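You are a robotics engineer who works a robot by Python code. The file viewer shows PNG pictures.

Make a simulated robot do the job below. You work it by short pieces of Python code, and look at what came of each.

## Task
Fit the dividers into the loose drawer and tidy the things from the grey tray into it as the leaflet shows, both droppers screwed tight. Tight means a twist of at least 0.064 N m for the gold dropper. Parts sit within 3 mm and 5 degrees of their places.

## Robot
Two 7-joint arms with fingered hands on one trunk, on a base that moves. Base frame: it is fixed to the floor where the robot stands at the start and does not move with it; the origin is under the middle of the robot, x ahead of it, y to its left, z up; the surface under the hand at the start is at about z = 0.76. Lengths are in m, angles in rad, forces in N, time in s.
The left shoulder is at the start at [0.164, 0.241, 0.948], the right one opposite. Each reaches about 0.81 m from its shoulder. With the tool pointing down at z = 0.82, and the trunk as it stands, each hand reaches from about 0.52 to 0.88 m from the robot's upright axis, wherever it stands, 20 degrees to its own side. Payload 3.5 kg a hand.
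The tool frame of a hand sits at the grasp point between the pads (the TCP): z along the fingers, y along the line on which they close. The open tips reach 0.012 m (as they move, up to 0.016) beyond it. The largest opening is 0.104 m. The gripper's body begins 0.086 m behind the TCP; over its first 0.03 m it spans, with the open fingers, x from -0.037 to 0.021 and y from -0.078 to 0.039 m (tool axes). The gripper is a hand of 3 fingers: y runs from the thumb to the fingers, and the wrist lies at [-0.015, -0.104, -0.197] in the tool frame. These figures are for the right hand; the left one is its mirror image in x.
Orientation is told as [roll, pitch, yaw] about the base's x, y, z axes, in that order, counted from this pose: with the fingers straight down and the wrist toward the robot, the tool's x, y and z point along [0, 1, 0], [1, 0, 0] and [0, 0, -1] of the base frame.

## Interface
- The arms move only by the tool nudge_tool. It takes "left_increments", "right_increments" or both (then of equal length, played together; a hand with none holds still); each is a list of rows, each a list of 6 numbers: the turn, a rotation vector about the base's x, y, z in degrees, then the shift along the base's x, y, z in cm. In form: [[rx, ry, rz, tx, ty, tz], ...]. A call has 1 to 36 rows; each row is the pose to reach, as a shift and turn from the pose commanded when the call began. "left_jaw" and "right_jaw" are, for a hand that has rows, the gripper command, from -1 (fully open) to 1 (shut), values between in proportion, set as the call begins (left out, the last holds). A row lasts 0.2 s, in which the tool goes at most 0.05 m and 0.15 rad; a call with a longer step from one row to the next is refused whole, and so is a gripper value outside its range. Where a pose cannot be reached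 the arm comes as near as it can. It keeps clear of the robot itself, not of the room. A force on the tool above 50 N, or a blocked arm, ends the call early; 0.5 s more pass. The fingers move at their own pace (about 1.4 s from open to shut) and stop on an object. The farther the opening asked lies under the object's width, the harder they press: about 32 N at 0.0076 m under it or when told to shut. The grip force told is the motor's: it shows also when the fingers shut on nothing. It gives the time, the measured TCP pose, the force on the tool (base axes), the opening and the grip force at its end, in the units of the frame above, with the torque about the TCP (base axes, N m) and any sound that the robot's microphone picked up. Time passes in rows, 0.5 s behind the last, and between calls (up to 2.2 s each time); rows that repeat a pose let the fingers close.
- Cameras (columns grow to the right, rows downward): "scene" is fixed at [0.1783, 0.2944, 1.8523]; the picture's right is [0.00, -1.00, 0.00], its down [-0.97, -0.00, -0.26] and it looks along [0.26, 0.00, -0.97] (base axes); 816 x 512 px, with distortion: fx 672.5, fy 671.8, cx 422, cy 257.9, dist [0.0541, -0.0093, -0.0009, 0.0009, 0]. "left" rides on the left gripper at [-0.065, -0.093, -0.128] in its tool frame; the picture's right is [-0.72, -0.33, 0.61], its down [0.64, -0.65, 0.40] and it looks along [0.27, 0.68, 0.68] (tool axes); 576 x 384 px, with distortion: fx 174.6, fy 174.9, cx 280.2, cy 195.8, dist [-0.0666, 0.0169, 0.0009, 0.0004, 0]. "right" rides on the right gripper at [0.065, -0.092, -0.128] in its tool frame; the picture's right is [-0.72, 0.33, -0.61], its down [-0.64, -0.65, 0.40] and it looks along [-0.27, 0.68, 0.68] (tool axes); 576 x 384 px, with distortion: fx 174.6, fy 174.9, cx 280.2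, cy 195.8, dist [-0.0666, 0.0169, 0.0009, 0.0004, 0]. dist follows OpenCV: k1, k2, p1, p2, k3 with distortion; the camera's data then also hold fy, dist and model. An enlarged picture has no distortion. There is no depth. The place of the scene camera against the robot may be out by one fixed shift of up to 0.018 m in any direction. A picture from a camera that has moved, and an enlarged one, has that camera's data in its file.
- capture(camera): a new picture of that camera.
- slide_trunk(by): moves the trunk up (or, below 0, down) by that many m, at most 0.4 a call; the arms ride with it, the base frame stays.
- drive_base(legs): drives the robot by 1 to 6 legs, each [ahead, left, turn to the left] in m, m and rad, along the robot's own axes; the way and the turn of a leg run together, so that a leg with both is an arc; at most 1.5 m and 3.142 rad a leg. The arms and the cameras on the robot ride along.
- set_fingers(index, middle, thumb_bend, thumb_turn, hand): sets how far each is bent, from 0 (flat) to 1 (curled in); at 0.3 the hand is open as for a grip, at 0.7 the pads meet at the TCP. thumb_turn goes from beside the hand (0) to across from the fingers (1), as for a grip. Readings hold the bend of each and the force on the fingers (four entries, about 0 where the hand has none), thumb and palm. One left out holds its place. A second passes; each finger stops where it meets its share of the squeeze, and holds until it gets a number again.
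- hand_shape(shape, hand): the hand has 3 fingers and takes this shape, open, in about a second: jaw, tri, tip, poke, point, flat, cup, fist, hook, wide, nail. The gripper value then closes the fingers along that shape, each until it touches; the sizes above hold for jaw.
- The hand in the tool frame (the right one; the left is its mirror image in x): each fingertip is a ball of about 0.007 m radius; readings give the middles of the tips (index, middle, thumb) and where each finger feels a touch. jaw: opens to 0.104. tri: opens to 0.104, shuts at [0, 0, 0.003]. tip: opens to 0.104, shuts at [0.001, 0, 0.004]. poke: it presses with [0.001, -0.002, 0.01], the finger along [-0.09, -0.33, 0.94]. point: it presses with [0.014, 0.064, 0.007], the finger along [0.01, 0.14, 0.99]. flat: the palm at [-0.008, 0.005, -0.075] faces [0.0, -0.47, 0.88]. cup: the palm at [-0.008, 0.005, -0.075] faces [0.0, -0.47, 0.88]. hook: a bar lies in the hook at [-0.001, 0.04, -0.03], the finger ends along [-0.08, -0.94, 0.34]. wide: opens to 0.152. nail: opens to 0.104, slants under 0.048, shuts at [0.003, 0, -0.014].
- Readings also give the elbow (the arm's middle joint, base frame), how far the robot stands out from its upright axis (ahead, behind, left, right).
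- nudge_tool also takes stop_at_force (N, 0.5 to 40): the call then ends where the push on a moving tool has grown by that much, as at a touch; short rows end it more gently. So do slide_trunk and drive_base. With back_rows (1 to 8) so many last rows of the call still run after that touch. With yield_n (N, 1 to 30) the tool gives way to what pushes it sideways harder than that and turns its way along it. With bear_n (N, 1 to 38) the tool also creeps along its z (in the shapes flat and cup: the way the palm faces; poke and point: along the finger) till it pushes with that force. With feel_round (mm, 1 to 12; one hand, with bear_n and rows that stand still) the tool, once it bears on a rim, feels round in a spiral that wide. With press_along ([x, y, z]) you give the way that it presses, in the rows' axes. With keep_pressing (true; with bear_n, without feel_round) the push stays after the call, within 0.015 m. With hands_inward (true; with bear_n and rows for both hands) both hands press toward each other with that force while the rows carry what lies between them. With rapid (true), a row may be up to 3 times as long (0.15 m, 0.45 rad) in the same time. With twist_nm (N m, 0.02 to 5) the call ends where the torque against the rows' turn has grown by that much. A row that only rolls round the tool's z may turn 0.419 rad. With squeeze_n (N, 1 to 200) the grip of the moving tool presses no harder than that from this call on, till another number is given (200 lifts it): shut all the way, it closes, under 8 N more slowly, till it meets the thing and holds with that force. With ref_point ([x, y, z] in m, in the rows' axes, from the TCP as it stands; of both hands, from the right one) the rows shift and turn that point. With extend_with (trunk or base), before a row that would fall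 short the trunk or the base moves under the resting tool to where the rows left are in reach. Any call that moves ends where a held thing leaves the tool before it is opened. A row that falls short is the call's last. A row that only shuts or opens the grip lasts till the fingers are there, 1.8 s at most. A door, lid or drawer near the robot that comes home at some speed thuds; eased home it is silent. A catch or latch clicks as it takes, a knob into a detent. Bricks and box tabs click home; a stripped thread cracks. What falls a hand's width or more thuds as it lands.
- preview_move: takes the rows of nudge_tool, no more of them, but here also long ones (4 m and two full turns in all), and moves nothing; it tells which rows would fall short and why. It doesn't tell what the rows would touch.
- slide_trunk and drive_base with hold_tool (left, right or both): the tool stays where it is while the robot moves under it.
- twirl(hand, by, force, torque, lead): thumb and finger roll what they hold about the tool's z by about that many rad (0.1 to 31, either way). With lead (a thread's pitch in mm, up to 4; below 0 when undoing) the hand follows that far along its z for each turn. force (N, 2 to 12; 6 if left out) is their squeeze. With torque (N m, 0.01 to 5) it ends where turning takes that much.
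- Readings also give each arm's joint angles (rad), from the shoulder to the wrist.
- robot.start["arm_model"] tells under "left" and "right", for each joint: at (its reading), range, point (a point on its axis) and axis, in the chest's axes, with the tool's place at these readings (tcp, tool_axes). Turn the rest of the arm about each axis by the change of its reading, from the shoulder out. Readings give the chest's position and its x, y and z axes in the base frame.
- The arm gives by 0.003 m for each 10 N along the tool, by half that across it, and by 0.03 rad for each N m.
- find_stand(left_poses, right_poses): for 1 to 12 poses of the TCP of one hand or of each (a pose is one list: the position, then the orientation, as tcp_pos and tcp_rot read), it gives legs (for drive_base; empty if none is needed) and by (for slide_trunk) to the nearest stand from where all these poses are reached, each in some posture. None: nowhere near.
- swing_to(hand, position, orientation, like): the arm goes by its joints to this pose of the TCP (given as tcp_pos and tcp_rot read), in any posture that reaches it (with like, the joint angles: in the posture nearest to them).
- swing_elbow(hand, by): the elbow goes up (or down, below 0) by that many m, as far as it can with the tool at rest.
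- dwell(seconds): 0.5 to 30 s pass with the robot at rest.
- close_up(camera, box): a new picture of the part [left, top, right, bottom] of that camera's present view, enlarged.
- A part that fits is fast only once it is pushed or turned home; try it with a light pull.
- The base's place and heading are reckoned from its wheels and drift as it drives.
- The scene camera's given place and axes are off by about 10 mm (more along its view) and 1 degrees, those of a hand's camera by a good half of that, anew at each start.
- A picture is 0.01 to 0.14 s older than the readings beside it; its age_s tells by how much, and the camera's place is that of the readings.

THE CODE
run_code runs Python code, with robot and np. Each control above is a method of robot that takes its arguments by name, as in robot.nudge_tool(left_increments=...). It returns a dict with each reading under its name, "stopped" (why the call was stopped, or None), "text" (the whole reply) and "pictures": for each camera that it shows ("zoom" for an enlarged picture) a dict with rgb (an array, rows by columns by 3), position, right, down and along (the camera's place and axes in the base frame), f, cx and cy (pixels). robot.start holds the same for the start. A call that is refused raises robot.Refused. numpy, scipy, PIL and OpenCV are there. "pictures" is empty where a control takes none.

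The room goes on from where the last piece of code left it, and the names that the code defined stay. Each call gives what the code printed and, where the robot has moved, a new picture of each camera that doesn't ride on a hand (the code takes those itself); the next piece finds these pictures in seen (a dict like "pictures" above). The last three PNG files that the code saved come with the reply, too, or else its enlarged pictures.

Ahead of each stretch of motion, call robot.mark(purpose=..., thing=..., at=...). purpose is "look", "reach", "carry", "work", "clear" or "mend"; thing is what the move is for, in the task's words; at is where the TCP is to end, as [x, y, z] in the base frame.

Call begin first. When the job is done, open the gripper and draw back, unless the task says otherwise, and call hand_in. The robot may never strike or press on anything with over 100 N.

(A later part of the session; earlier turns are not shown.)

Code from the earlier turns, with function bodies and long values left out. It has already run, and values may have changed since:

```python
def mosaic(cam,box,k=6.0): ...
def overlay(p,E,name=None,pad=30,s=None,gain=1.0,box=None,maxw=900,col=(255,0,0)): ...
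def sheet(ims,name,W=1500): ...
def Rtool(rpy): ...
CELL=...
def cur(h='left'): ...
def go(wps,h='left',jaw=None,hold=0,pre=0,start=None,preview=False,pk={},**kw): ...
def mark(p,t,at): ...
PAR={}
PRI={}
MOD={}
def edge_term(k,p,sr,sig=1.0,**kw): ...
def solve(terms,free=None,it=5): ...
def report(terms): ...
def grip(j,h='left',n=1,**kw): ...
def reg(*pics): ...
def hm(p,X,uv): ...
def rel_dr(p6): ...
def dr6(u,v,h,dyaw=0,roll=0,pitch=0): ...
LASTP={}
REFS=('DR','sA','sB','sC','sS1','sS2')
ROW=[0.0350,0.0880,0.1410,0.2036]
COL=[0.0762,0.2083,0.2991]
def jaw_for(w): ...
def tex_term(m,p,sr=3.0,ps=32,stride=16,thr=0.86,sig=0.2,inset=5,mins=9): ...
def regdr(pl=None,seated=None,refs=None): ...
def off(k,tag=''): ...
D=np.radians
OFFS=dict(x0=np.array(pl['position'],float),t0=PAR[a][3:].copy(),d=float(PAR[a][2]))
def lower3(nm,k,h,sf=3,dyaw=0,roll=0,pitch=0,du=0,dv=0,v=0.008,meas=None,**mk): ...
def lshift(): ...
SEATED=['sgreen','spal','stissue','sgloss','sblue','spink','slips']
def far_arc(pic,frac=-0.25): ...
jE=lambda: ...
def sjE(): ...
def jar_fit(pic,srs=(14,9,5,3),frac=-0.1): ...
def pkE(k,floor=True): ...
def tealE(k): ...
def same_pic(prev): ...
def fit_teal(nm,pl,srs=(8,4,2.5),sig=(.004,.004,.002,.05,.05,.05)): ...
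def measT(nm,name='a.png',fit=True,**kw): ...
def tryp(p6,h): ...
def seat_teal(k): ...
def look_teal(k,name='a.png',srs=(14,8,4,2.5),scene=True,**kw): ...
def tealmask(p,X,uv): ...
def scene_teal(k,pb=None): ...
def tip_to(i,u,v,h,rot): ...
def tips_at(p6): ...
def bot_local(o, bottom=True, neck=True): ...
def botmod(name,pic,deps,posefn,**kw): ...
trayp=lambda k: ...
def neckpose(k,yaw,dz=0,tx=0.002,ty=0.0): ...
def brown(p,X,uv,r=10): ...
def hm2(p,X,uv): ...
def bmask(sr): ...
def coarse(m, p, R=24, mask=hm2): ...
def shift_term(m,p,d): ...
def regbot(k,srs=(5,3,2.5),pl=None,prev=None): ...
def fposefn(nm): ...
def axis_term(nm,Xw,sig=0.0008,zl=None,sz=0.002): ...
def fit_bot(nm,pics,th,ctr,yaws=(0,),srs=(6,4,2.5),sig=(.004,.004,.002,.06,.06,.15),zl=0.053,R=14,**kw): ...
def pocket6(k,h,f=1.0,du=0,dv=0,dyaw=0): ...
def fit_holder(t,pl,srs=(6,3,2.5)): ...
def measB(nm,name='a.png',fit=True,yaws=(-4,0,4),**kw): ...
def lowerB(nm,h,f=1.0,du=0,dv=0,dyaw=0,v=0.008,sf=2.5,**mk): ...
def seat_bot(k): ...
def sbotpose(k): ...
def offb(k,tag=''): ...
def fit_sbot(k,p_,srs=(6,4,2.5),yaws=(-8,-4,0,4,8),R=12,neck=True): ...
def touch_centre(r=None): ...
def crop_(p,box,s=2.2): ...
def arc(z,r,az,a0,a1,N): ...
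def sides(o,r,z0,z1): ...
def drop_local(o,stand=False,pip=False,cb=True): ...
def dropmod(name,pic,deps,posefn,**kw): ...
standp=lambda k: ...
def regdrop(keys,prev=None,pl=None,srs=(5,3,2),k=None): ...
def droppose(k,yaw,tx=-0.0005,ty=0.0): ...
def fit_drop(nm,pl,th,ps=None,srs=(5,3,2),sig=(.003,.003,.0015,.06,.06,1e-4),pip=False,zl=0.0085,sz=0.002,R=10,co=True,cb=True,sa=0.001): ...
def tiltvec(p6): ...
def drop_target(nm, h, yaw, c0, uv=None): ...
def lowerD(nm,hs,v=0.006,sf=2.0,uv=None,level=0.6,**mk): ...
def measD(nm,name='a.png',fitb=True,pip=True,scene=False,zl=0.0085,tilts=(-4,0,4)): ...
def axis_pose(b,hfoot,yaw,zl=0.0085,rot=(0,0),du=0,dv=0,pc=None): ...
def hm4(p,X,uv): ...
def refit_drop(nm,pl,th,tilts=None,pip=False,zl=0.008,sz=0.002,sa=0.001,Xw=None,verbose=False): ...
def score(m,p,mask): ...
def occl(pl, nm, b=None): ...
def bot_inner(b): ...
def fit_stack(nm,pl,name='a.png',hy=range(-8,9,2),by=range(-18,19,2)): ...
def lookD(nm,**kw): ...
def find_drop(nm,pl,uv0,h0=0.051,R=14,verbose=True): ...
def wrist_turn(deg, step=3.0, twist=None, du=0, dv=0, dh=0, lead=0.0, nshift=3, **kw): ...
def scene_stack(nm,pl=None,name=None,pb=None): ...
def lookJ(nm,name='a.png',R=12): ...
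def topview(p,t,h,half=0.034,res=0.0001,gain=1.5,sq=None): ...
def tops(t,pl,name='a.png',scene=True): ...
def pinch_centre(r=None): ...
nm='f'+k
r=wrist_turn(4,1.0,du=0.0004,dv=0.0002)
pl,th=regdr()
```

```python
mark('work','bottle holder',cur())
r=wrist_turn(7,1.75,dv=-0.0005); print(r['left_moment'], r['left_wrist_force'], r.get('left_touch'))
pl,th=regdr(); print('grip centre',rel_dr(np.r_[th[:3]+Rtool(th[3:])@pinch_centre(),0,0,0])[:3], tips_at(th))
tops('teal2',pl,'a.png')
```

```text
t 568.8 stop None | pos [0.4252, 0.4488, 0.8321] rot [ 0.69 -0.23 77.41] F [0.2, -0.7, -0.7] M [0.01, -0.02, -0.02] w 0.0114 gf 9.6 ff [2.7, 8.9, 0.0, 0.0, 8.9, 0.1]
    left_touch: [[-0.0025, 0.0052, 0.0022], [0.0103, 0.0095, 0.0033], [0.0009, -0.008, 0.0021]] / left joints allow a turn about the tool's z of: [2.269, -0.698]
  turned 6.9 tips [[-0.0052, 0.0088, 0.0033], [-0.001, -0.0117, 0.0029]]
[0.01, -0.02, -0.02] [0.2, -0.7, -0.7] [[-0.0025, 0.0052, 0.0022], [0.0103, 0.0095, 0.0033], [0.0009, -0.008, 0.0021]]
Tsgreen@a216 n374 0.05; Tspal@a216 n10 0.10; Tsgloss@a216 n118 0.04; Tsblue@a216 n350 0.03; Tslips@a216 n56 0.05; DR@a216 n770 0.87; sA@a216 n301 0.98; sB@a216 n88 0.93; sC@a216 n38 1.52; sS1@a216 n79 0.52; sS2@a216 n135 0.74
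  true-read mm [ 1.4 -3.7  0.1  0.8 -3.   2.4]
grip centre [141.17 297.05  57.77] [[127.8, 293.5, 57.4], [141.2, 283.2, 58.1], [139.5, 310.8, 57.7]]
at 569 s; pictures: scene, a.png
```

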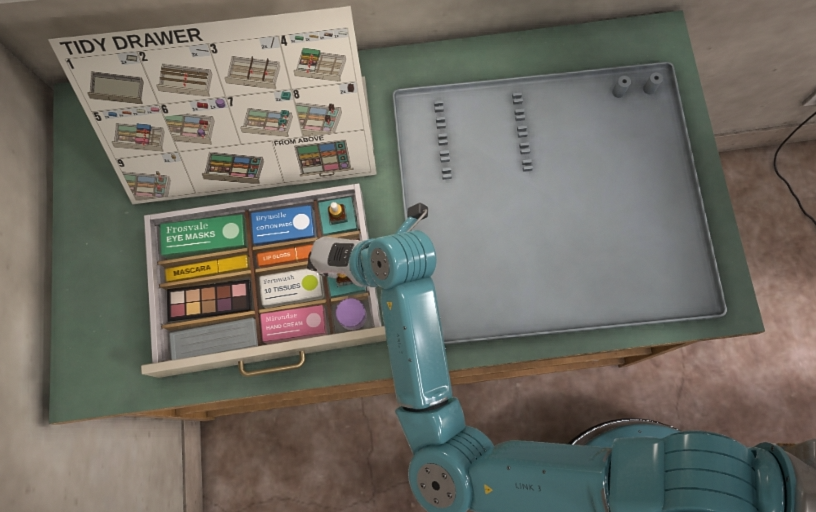

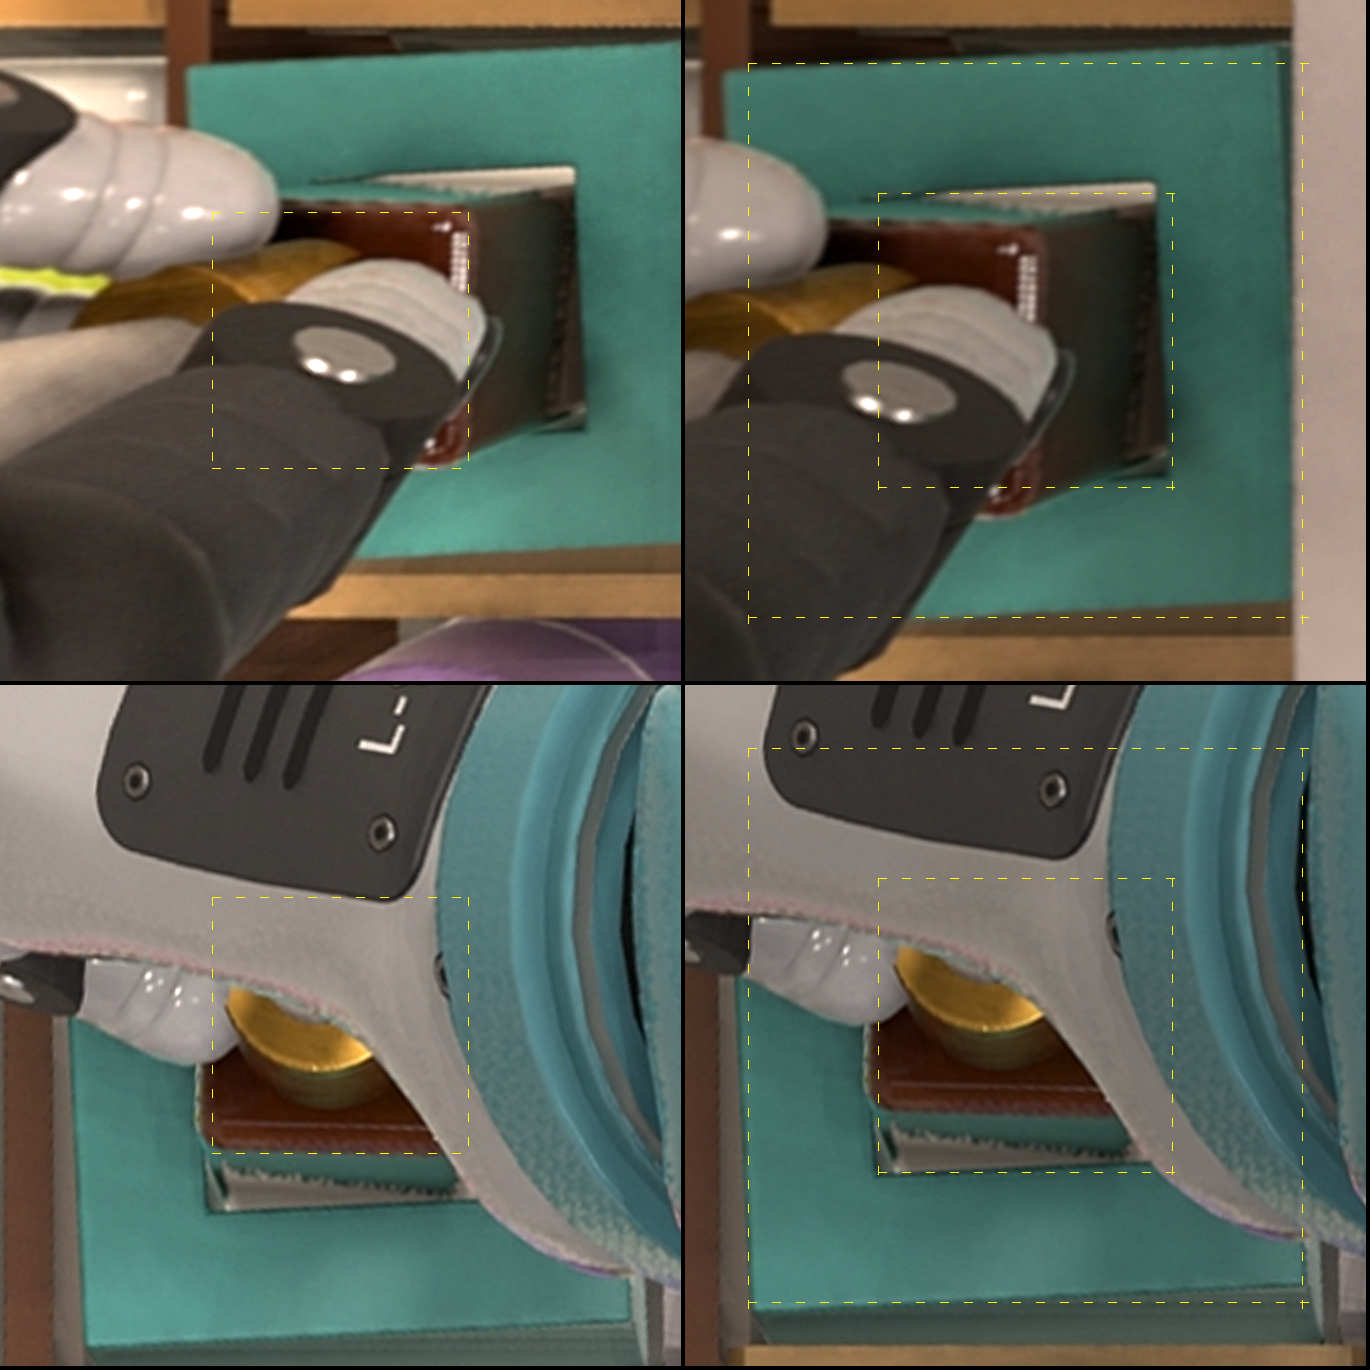

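```python
mark('clear','gold dropper',cur())
r=grip(jaw_for(0.034))
pl,th=regdr(); print(tips_at(th))
tops('teal2',pl,'a.png')
find_drop(nm,pl,[0.1405,0.298],h0=0.049,R=8); fit_stack(nm,pl,'b.png')
```

```text
t 570.2 stop None | pos [0.4253, 0.4487, 0.8322] rot [ 0.69 -0.23 77.46] F [0.2, -0.8, 0.0] M [-0.01, 0.01, -0.04] w 0.0327 gf 0.1 ff [0.1, 0.0, 0.0, 0.1, 0.0, 0.0]
    left_mean force: [0.06, -0.01, -0.27] / right_mean force: [0.09, -0.05, -0.14] / left joints allow a turn about the tool's z of: [2.269, -0.698]
    tips [[-0.0062, 0.0242, 0.0038], [0.0111, 0.0253, 0.0037], [0.0, -0.0245, 0.0027]]
Tsgreen@a217 n380 0.04; Tstissue@a217 n12 0.08; Tsgloss@a217 n118 0.04; Tsblue@a217 n350 0.03; Tslips@a217 n56 0.05; DR@a217 n762 0.84; sA@a217 n304 1.02; sB@a217 n81 1.09; sC@a217 n27 1.44; sS1@a217 n76 0.56; sS2@a217 n120 0.65
  true-read mm [ 1.4 -3.7  0.   0.7 -2.9  0.1]
[[120.9, 279.7, 57.1], [136.5, 272.0, 57.4], [145.3, 322.3, 58.0]]
  inliers 46 foot [140.6  296.36  46.44] tilt [-1.23  0.56] sd [ 0.2  0.5  0.7 12.4  8.2  0.1]
tteal2@a217 n56 0.24
  teal2 left off: du -0.7 dv -0.5 (0.9 mm), 1.2 deg
  bottle yaw scores [(0, np.float64(5.0)), (-4, np.float64(4.9)), (-2, np.float64(4.9)), (2, np.float64(4.9))]
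ibot2@a217 n28 0.86
  bot2 left: from cell centre du -0.6 dv -2.3 (2.4 mm) 0.3 deg | from pocket du 0.0 dv -1.7, -0.9 deg
at 570 s; pictures: scene, a.png, b.png
```

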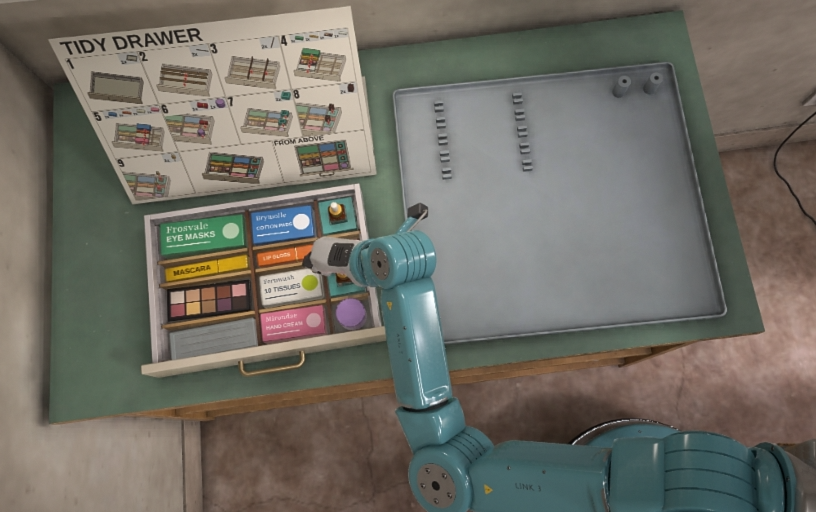

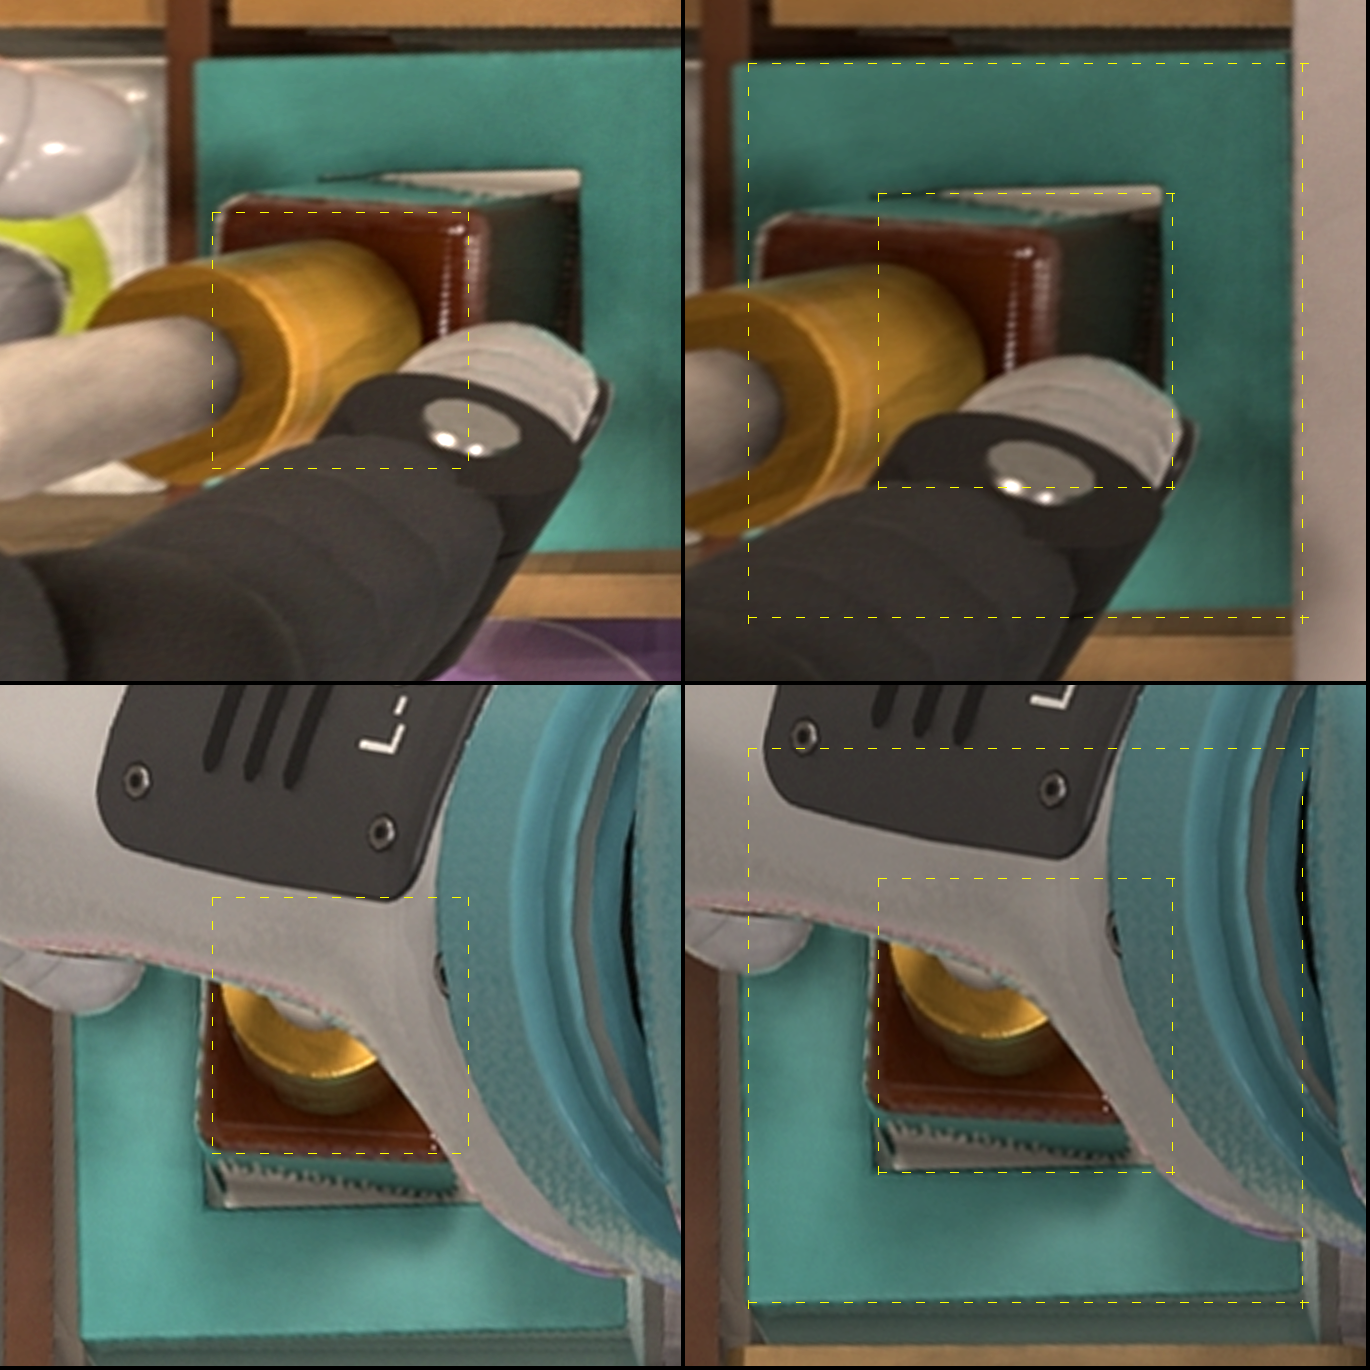

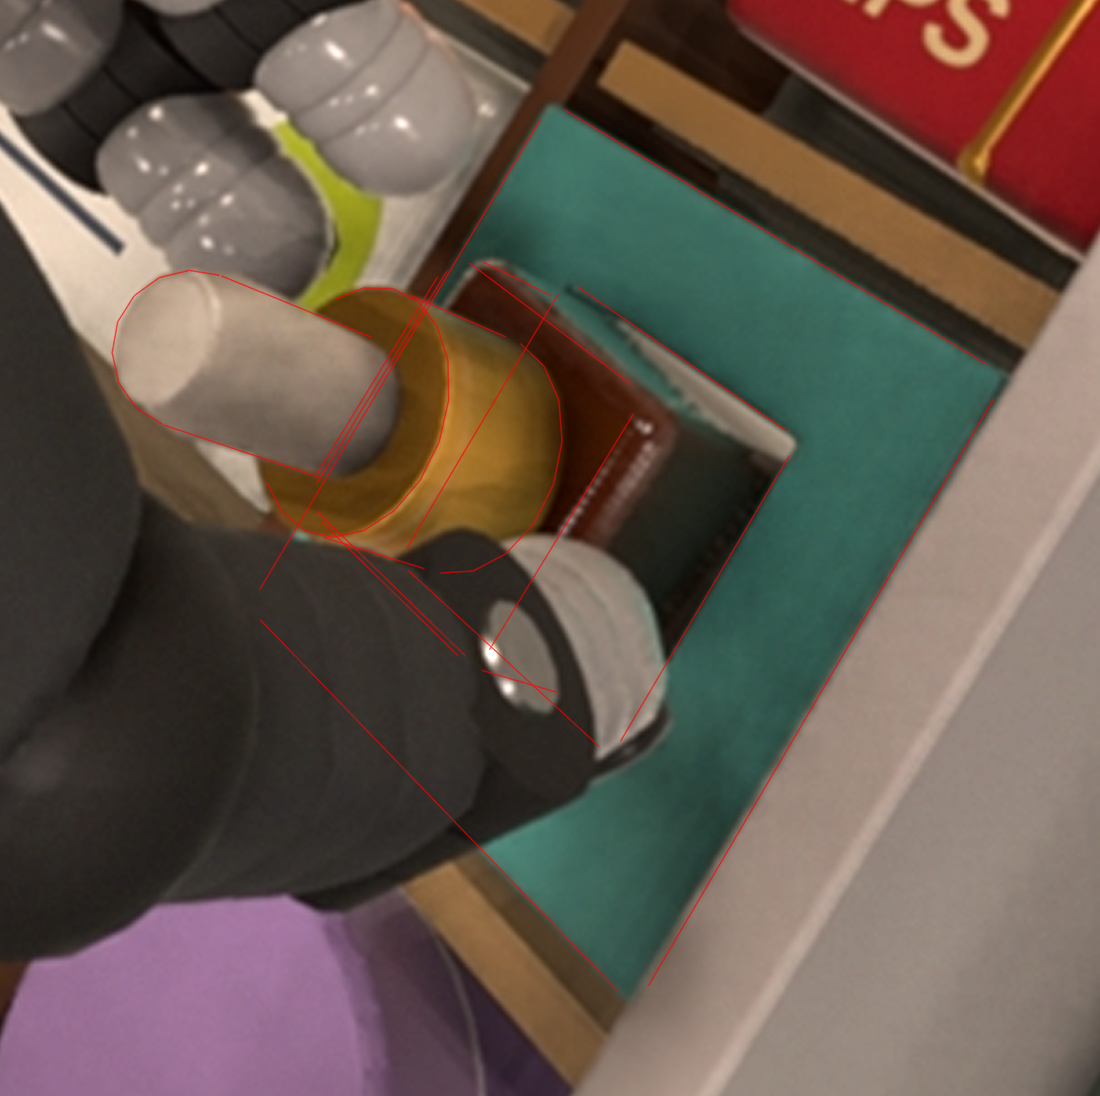

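```python
c=cur(); W1=c.copy(); W1[2]+=0.075
W2=np.r_[0.43,0.25,1.0,0,0,D(50)]
go([W1,W2],preview=True)
mark('clear','gold dropper',W2)
r=go([W1,W2],jaw=-1,pk=dict(blend=0.015))
```

```text
11 rows: every row is in reach

11 rows t 572.9 stop None | pos [0.4307, 0.2489, 0.9988] rot [ 0.17 -0.17 50.19] F [0.7, 0.9, 0.8] M [0.0, 0.02, 0.0] w 0.0961 gf 0.0 ff [0.0, 0.0, 0.0, 0.0, 0.0, 0.1]
    left joints allow a turn about the tool's z of: [2.793, -0.175]
    off target mm [ 0.7 -1.1 -1.2] deg [ 0.17 -0.17  0.19] q [-0.552, 1.243, 1.183, 2.361, 0.977, -1.972, 1.328]
at 573 s; pictures: scene
```

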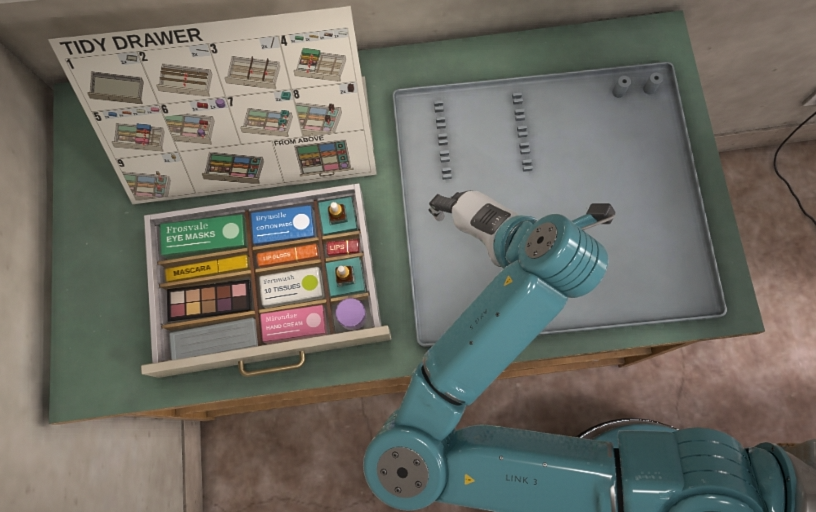

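```python
pb=mosaic('scene',[135,178,398,385])
print(pb['rgb'].shape)
from PIL import Image
im=pb['rgb']; Image.fromarray(np.clip(im.astype(float)*1.15,0,255).astype(np.uint8)).resize((1500,int(1500*im.shape[0]/im.shape[1])),Image.LANCZOS).save('a.png')
z=robot.close_up(camera='scene',box=[280,128,376,186])['pictures']['zoom']['rgb']; Image.fromarray(z).resize((1200,int(1200*z.shape[0]/z.shape[1])),Image.LANCZOS).save('b.png')
print(SEATED,REFS,CELL); print(list(MOD.keys()))
```

```text
(1242, 1574, 3)
['sgreen', 'spal', 'stissue', 'sgloss', 'sblue', 'spink', 'slips'] ('DR', 'sA', 'sB', 'sC', 'sS1', 'sS2') {'green': (0, 0), 'masc': (1, 0), 'pal': (2, 0), 'clear': (3, 0), 'blue': (0, 1), 'gloss': (1, 1), 'tissue': (2, 1), 'pink': (3, 1), 'teal1': (0, 2), 'lips': (1, 2), 'teal2': (2, 2), 'jar': (3, 2)}
['A', 'B', 'S1', 'S2', 'C', 'green', 'blue', 'pal', 'tissue', 'clear', 'pink', 'masc', 'gloss', 'lips', 'teal1', 'teal2', 'bot1', 'bot2', 'DR', 'fA', 'fB', 'sA', 'sB', 'fC', 'sC', 'fS1', 'sS1', 'fS2', 'sS2', 'fgreen', 'sgreen', 'tgreen', 'fmasc', 'smasc', 'tmasc', 'fpal', 'spal', 'fclear', 'sclear', 'fblue', 'sblue', 'ftissue', 'stissue', 'fgloss', 'sgloss', 'dr1', 'dr2', 'fpink', 'spink', 'jar', 'flips', 'slips', 'cjar', 'ajar', 'fjar', 'sjar', 'kteal1', 'kteal2', 'fteal1', 'steal1', 'tteal1', 'fteal2', 'steal2', 'tteal2', 'rbot1', 'rbot2', 'hbot1', 'hbot2', 'fbot1', 'fbot1_s', 'sbot1', 'fbot2', 'tmp', 'fbot2_s', 'sbot2', 'rdr1', 'hdr1', 'rdr2', 'hdr2', 'hdr', 'fdr1', 'ibot1', 'fdr1_s', 'fdr2', 'ibot2']
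at 582 s; pictures: a.png, b.png
```

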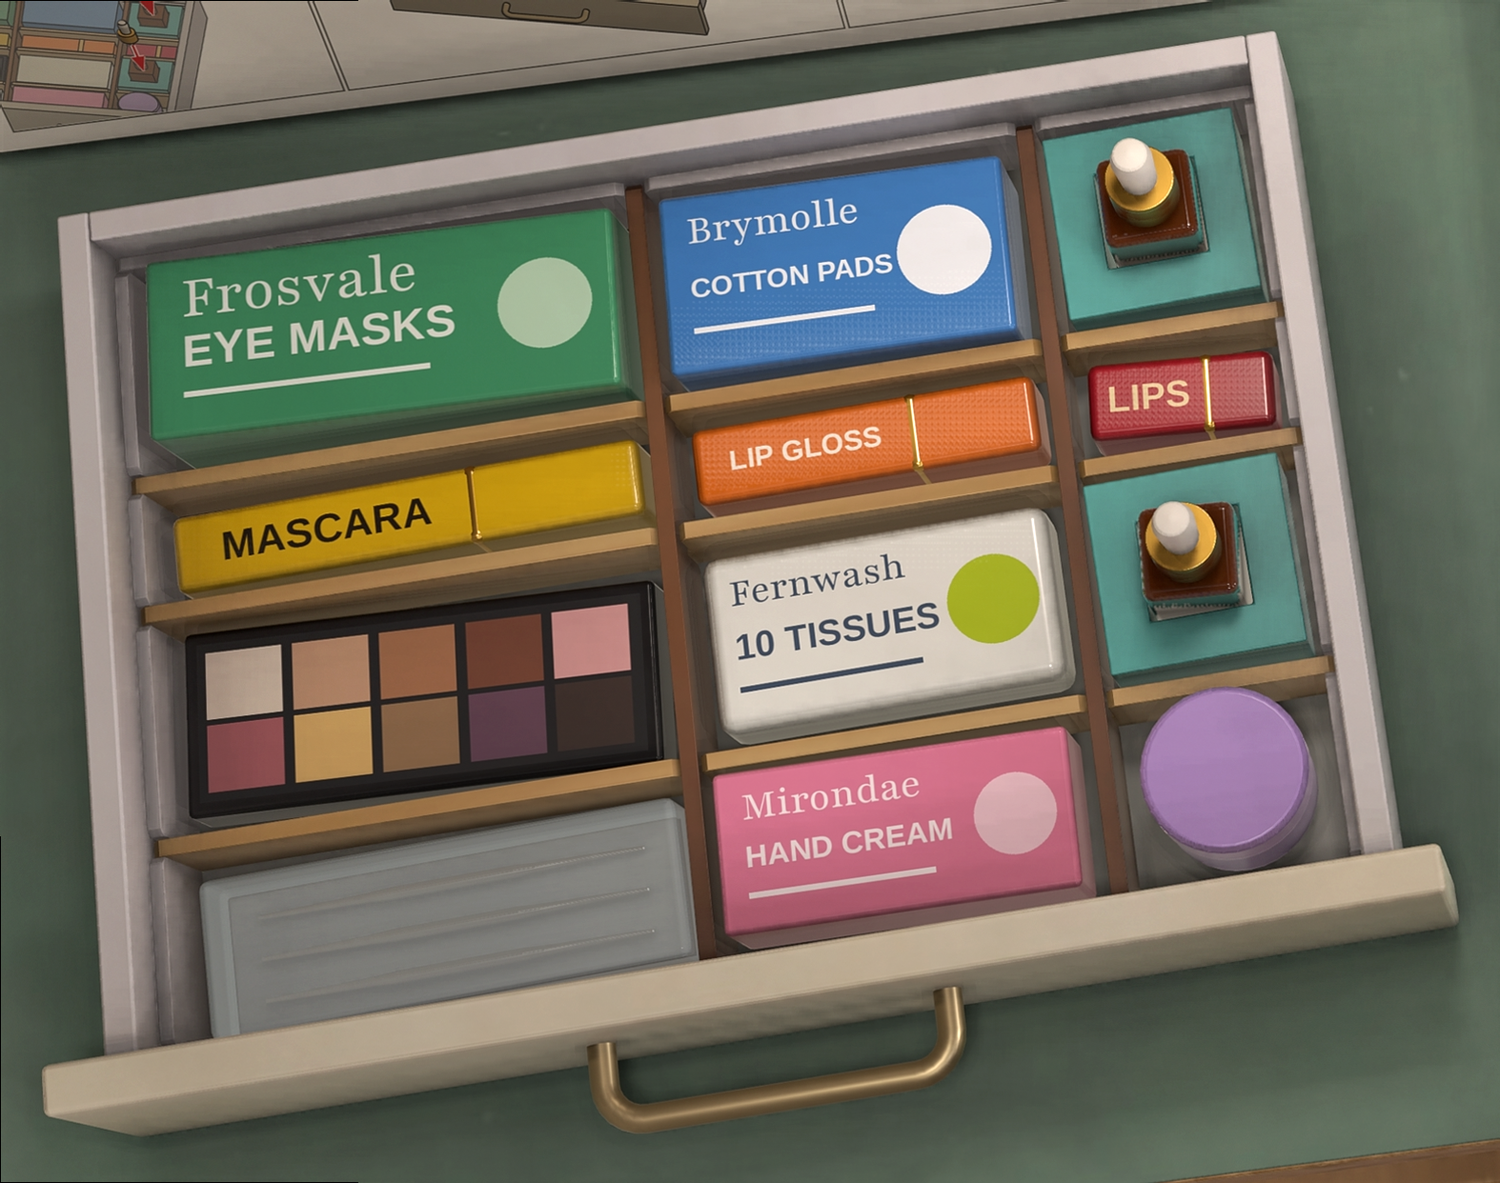

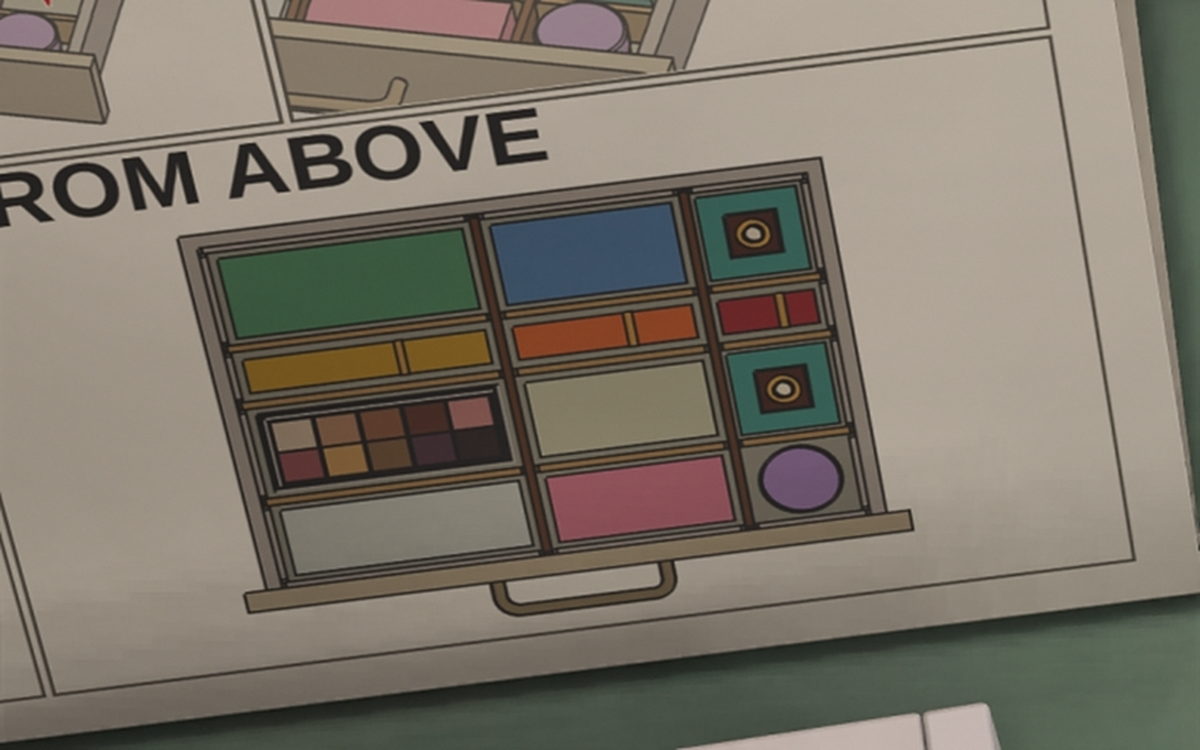

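```python
print('DRp',PAR['DRp'])
old={n_:PAR[n_].copy() for n_ in PAR}
for sr in (3,2): T_=[edge_term('DR',pb,sr,thr=1.5)]; solve(T_,free=['DRp'])
report(T_); print('drawer moved',(PAR['DRp']-old['DRp'])*1000)
for k_ in ['green','masc','pal','clear','blue','gloss','tissue','pink','lips']:
    try:
        PRI['s'+k_]=(PAR['s'+k_].copy(),np.array([.01,.01,.2]))
        for sr in (8,4,2): T_=[tex_term('s'+k_,pb,sr)]; solve(T_,free=['s'+k_])
        report(T_); off(k_,'scene')
    except Exception as e: print(k_,'ERR',repr(e))
jar_fit(pb)
PAR['fdr2'][:]=np.r_[dr6(0.1405,0.298,0.0488)[:3],0,0,0]
i1=scene_stack('fdr1',pb=pb); i2=scene_stack('fdr2',pb=pb)
sheet([i1,i2],'a.png',W=1400)
for d_ in ['sA','sB','sC','sS1','sS2']: print(d_,MOD[d_][0],[ (n_,PAR[n_].round(4)) for n_ in MOD[d_][0] if n_!='DRp'])
```

```text
DRp [0.5083 0.7638 0.1749 0.7714]
DR@scene n1092 0.33
drawer moved [-0.2379  0.0863  1.2633 -0.0009]
Tsgreen@scene n482 0.01
  green scene off: du -1.2 dv 1.2 (1.6 mm), -2.2 deg
Tsmasc@scene n148 0.01
  masc scene off: du -0.1 dv 0.5 (0.5 mm), 1.0 deg
Tspal@scene n450 0.01
  pal scene off: du -0.0 dv -1.6 (1.6 mm), -2.3 deg
clear ERR ValueError('zero-size array to reduction operation maximum which has no identity')
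Tsblue@scene n354 0.01
  blue scene off: du 1.9 dv 0.2 (2.0 mm), -1.4 deg
Tsgloss@scene n102 0.01
  gloss scene off: du -1.3 dv 0.0 (1.3 mm), 0.6 deg
Tstissue@scene n356 0.01
  tissue scene off: du -0.4 dv -0.5 (0.6 mm), 0.5 deg
Tspink@scene n316 0.01
  pink scene off: du -0.9 dv -1.9 (2.1 mm), -0.8 deg
Tslips@scene n48 0.01
  lips scene off: du -0.1 dv 1.0 (1.0 mm), -3.8 deg
ajar@scene n42 0.29
  jar off (scene): du -2.1 dv 0.4
fdr1_s@scene n93 0.35
  foot [ 34.54 299.64  45.62] [-0.41 -0.75] [0.8 0.4 2.4 4.3 5.4 0.1]
tteal1@scene n92 0.28
  teal1 scene off: du 0.4 dv 0.4 (0.6 mm), 1.4 deg
sbot1@scene n26 0.23
  bot1 scene: from cell centre du 0.1 dv 0.6 (0.7 mm) 0.1 deg | from pocket du -0.3 dv 0.2, -1.3 deg
fdr2_s@scene n89 0.27
  foot [140.3  298.18  47.6 ] [-0.34 -0.41] [0.6 0.3 2.4 4.3 4.9 0.1]
tteal2@scene n92 0.47
  teal2 scene off: du -0.3 dv -0.8 (0.9 mm), 1.2 deg
sbot2@scene n28 0.26
  bot2 scene: from cell centre du -0.3 dv -0.8 (0.8 mm) -2.5 deg | from pocket du 0.0 dv 0.0, -3.7 deg
sA ['sA', 'DRp'] [('sA', array([0.0685, 0.1664]))]
sB ['sB', 'DRp'] [('sB', array([0.1074, 0.1666]))]
sC ['sC', 'DRp'] [('sC', array([0.1742, 0.1666]))]
sS1 ['sS1', 'DRp'] [('sS1', array([0.1173, 0.1508]))]
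sS2 ['sS2', 'DRp'] [('sS2', array([0.1175, 0.2655]))]
at 582 s; pictures: a.png
```

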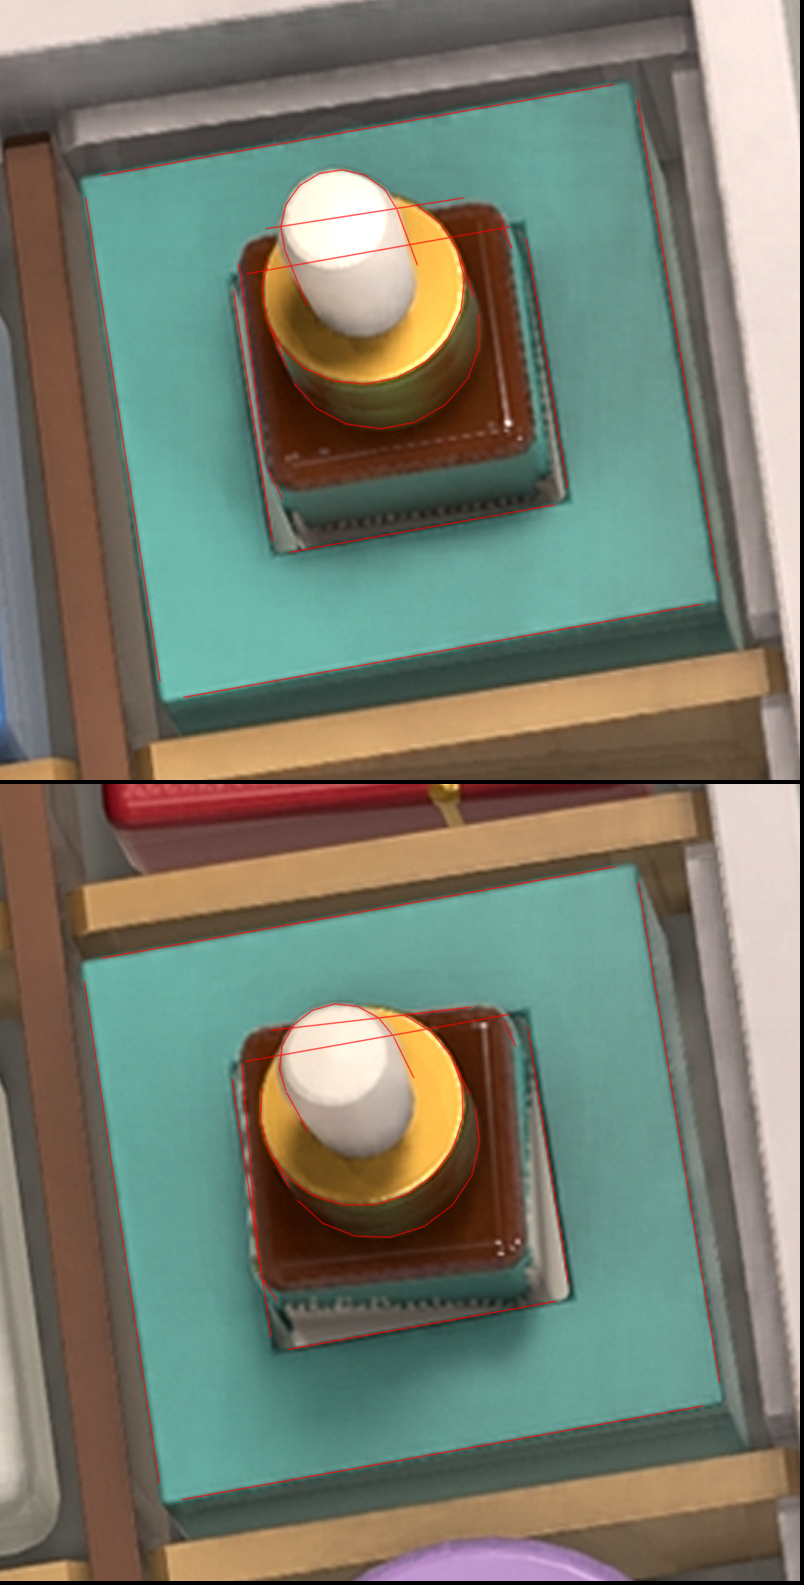

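```python
q=robot.capture(camera='left')['pictures']['left']
Image.fromarray(q['rgb']).resize((1152,768)).save('a.png')
for sr in (5,3,2):
    PRI['sclear']=(PAR['sclear'].copy(),np.array([.01,.01,.2])); T_=[edge_term('sclear',pb,sr,thr=1.0)]; solve(T_,free=['sclear'])
report(T_); off('clear','scene'); print('before',(old['sclear']-[ROW[3],COL[0],0])*[1000,1000,57.3])
for d_ in ['sA','sB','sC','sS1','sS2']:
    T_=[edge_term(d_,pb,2.5,thr=1.2)]; report(T_)
overlay(pb,sum([MOD[d_][1]() for d_ in ['DR','sA','sB','sC','sS1','sS2','sclear']],[]),'b.png',pad=10,maxw=1500,gain=1.2);
```

```text
sclear@scene n103 0.24
  clear scene off: du 1.0 dv 0.7 (1.3 mm), 1.3 deg
before [1.3    0.6    1.3501]
sA@scene n322 1.22
sB@scene n299 1.33
sC@scene n288 1.19
sS1@scene n193 0.31
sS2@scene n228 0.64
at 584 s; pictures: a.png, b.png
```

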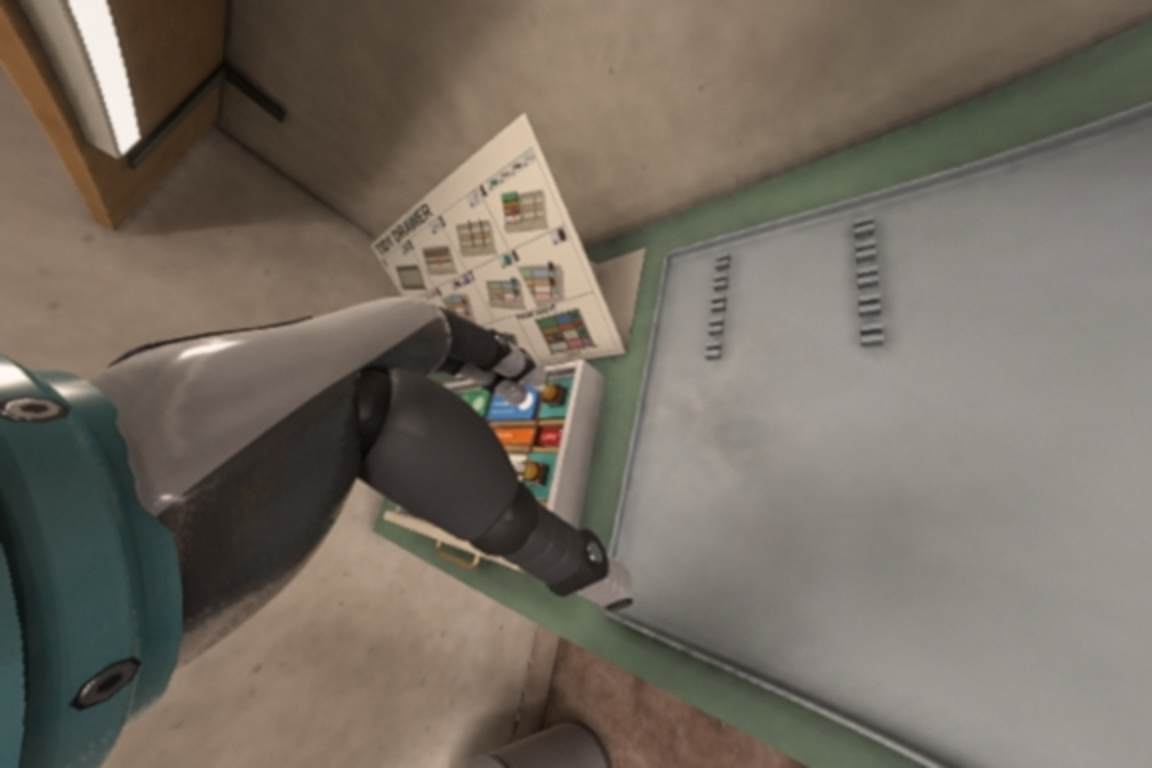

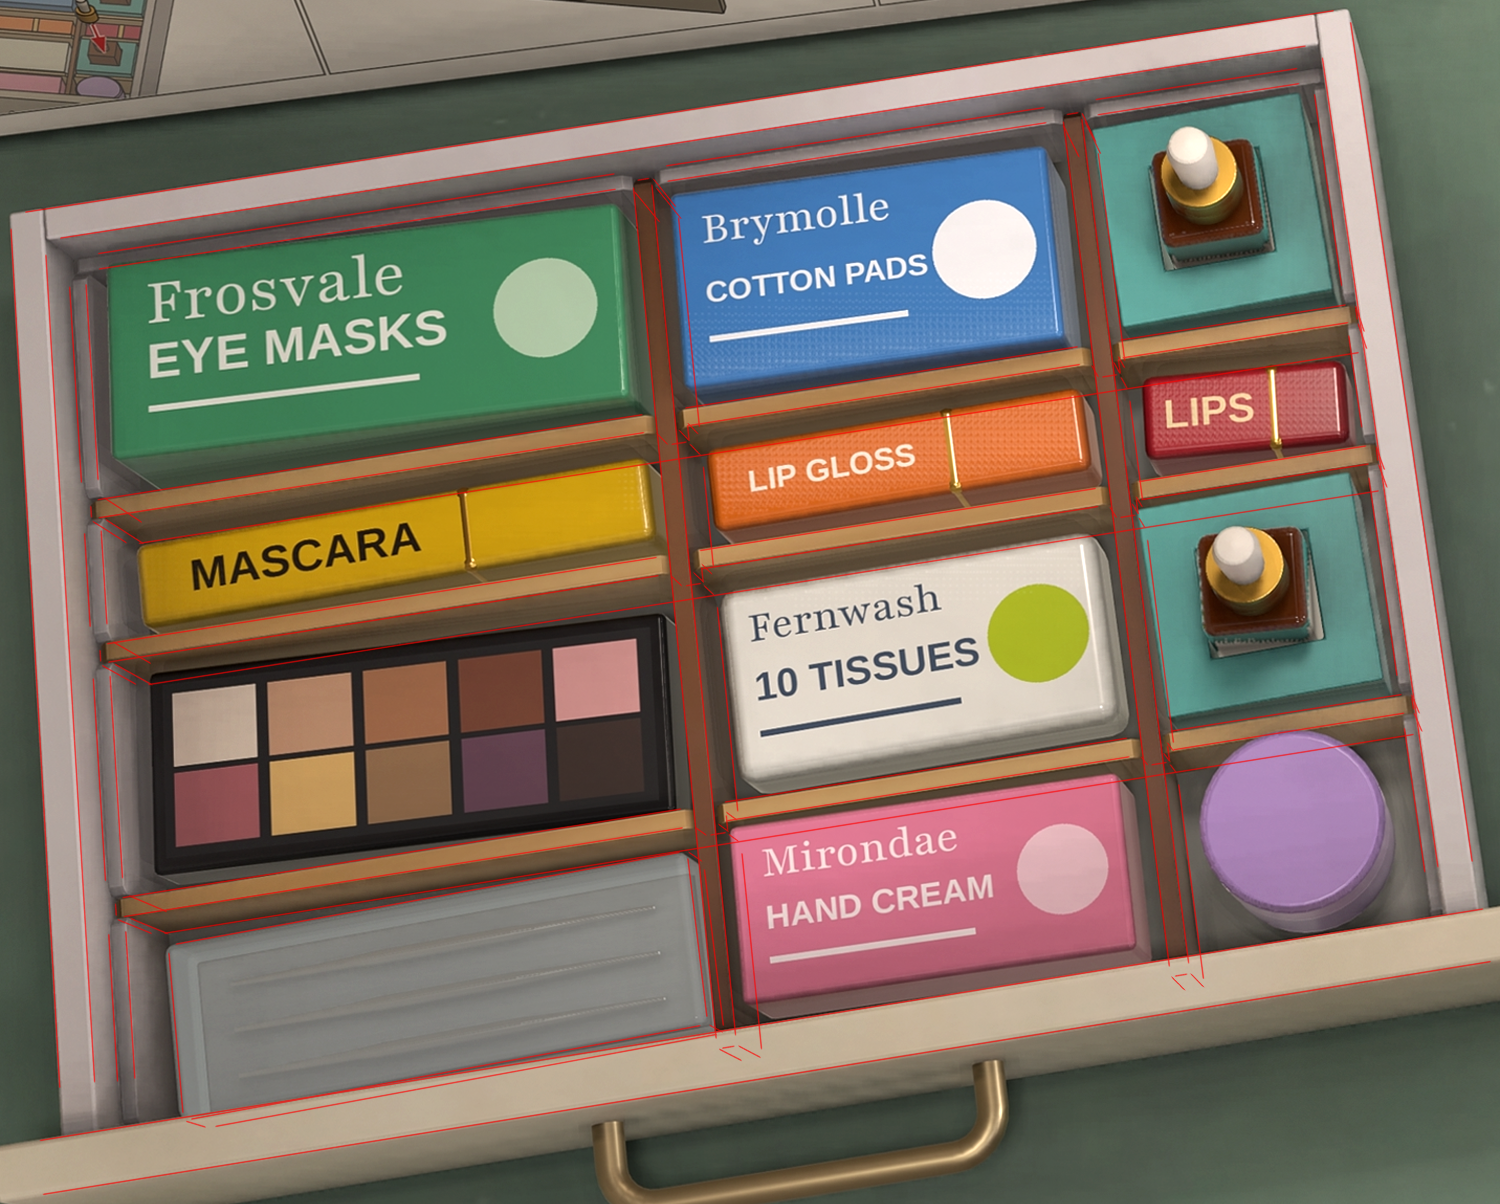

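```python
pl=reg(mosaic('left',[215,165,315,270],k=6.0)); a=pl['adjn']; m=np.r_[0,0,OFFS['d'],OFFS['t0']+np.cross([0,0,OFFS['d']],np.array(pl['position'])-OFFS['x0'])]
PAR[a][:]=m; PRI[a]=(m.copy(),np.array([.003,.003,.004,.002,.002,.0015])); LASTP['l']=pl
d,sc=coarse('DR',pl,R=14,mask=hm); print(d,sc); solve([shift_term('DR',pl,d)],free=[a])
for sr in (5,3,2):
    T_=[edge_term(k_,pl,sr,mask=hm,thr=1.2) for k_ in ('DR','tteal1','tteal2')]+[tex_term(k_,pl,sr) for k_ in ('slips','sgloss')]; solve(T_,free=[a])
report(T_)
for n_ in ('fdr1','fdr2'):
    PAR[n_][:]=np.r_[dr6(*PAR['sbot'+n_[-1]][:2],0.0488)[:3],0,0,0]; PRI[n_]=(PAR[n_].copy(),np.array([.003,.003,.003,.01,.01,1e-4]))
    for sr in (4,3,2):
        T_=[edge_term(dropmod(n_+'_s',pb,[n_],fposefn(n_)),pb,sr,thr=1.2,step=0.0015),edge_term(dropmod(n_,pl,[n_],fposefn(n_)),pl,sr,thr=1.0,step=0.0015)]; sd=solve(T_,free=[n_])
    report(T_); print(n_,'foot',rel_dr(PAR[n_])[:3],tiltvec(PAR[n_]),(sd[n_]*1000).round(1))
overlay(pl,MOD['fdr1'][1]()+MOD['fdr2'][1]()+MOD['tteal1'][1]()+MOD['tteal2'][1](),'a.png',pad=30,maxw=800,gain=1.4);
```

```text
[-2  1] 2.09442687562247
DR@a218 n152 0.22; tteal1@a218 n52 0.49; Tslips@a218 n54 0.02; Tsgloss@a218 n72 0.04
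fdr1_s@scene n92 0.38; fdr1@a218 n86 0.50
fdr1 foot [ 35.75 299.99  48.82] [-0.35 -0.51] [0.1 0.1 0.2 4.2 4.1 0.1]
fdr2_s@scene n90 0.35; fdr2@a218 n77 0.74
fdr2 foot [140.56 298.31  48.94] [-0.28 -0.34] [0.1 0.1 0.2 4.2 4.5 0.1]
at 588 s; pictures: a.png
```

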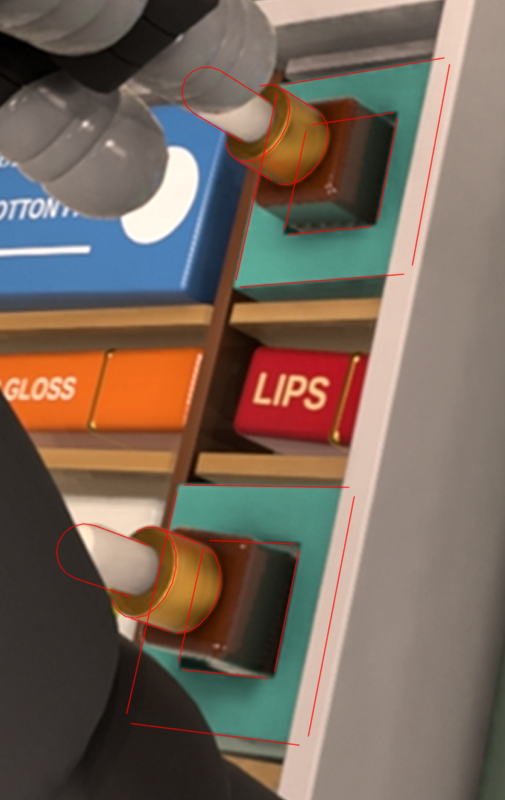

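Request:
hand_in()

```text
Handed in.
```

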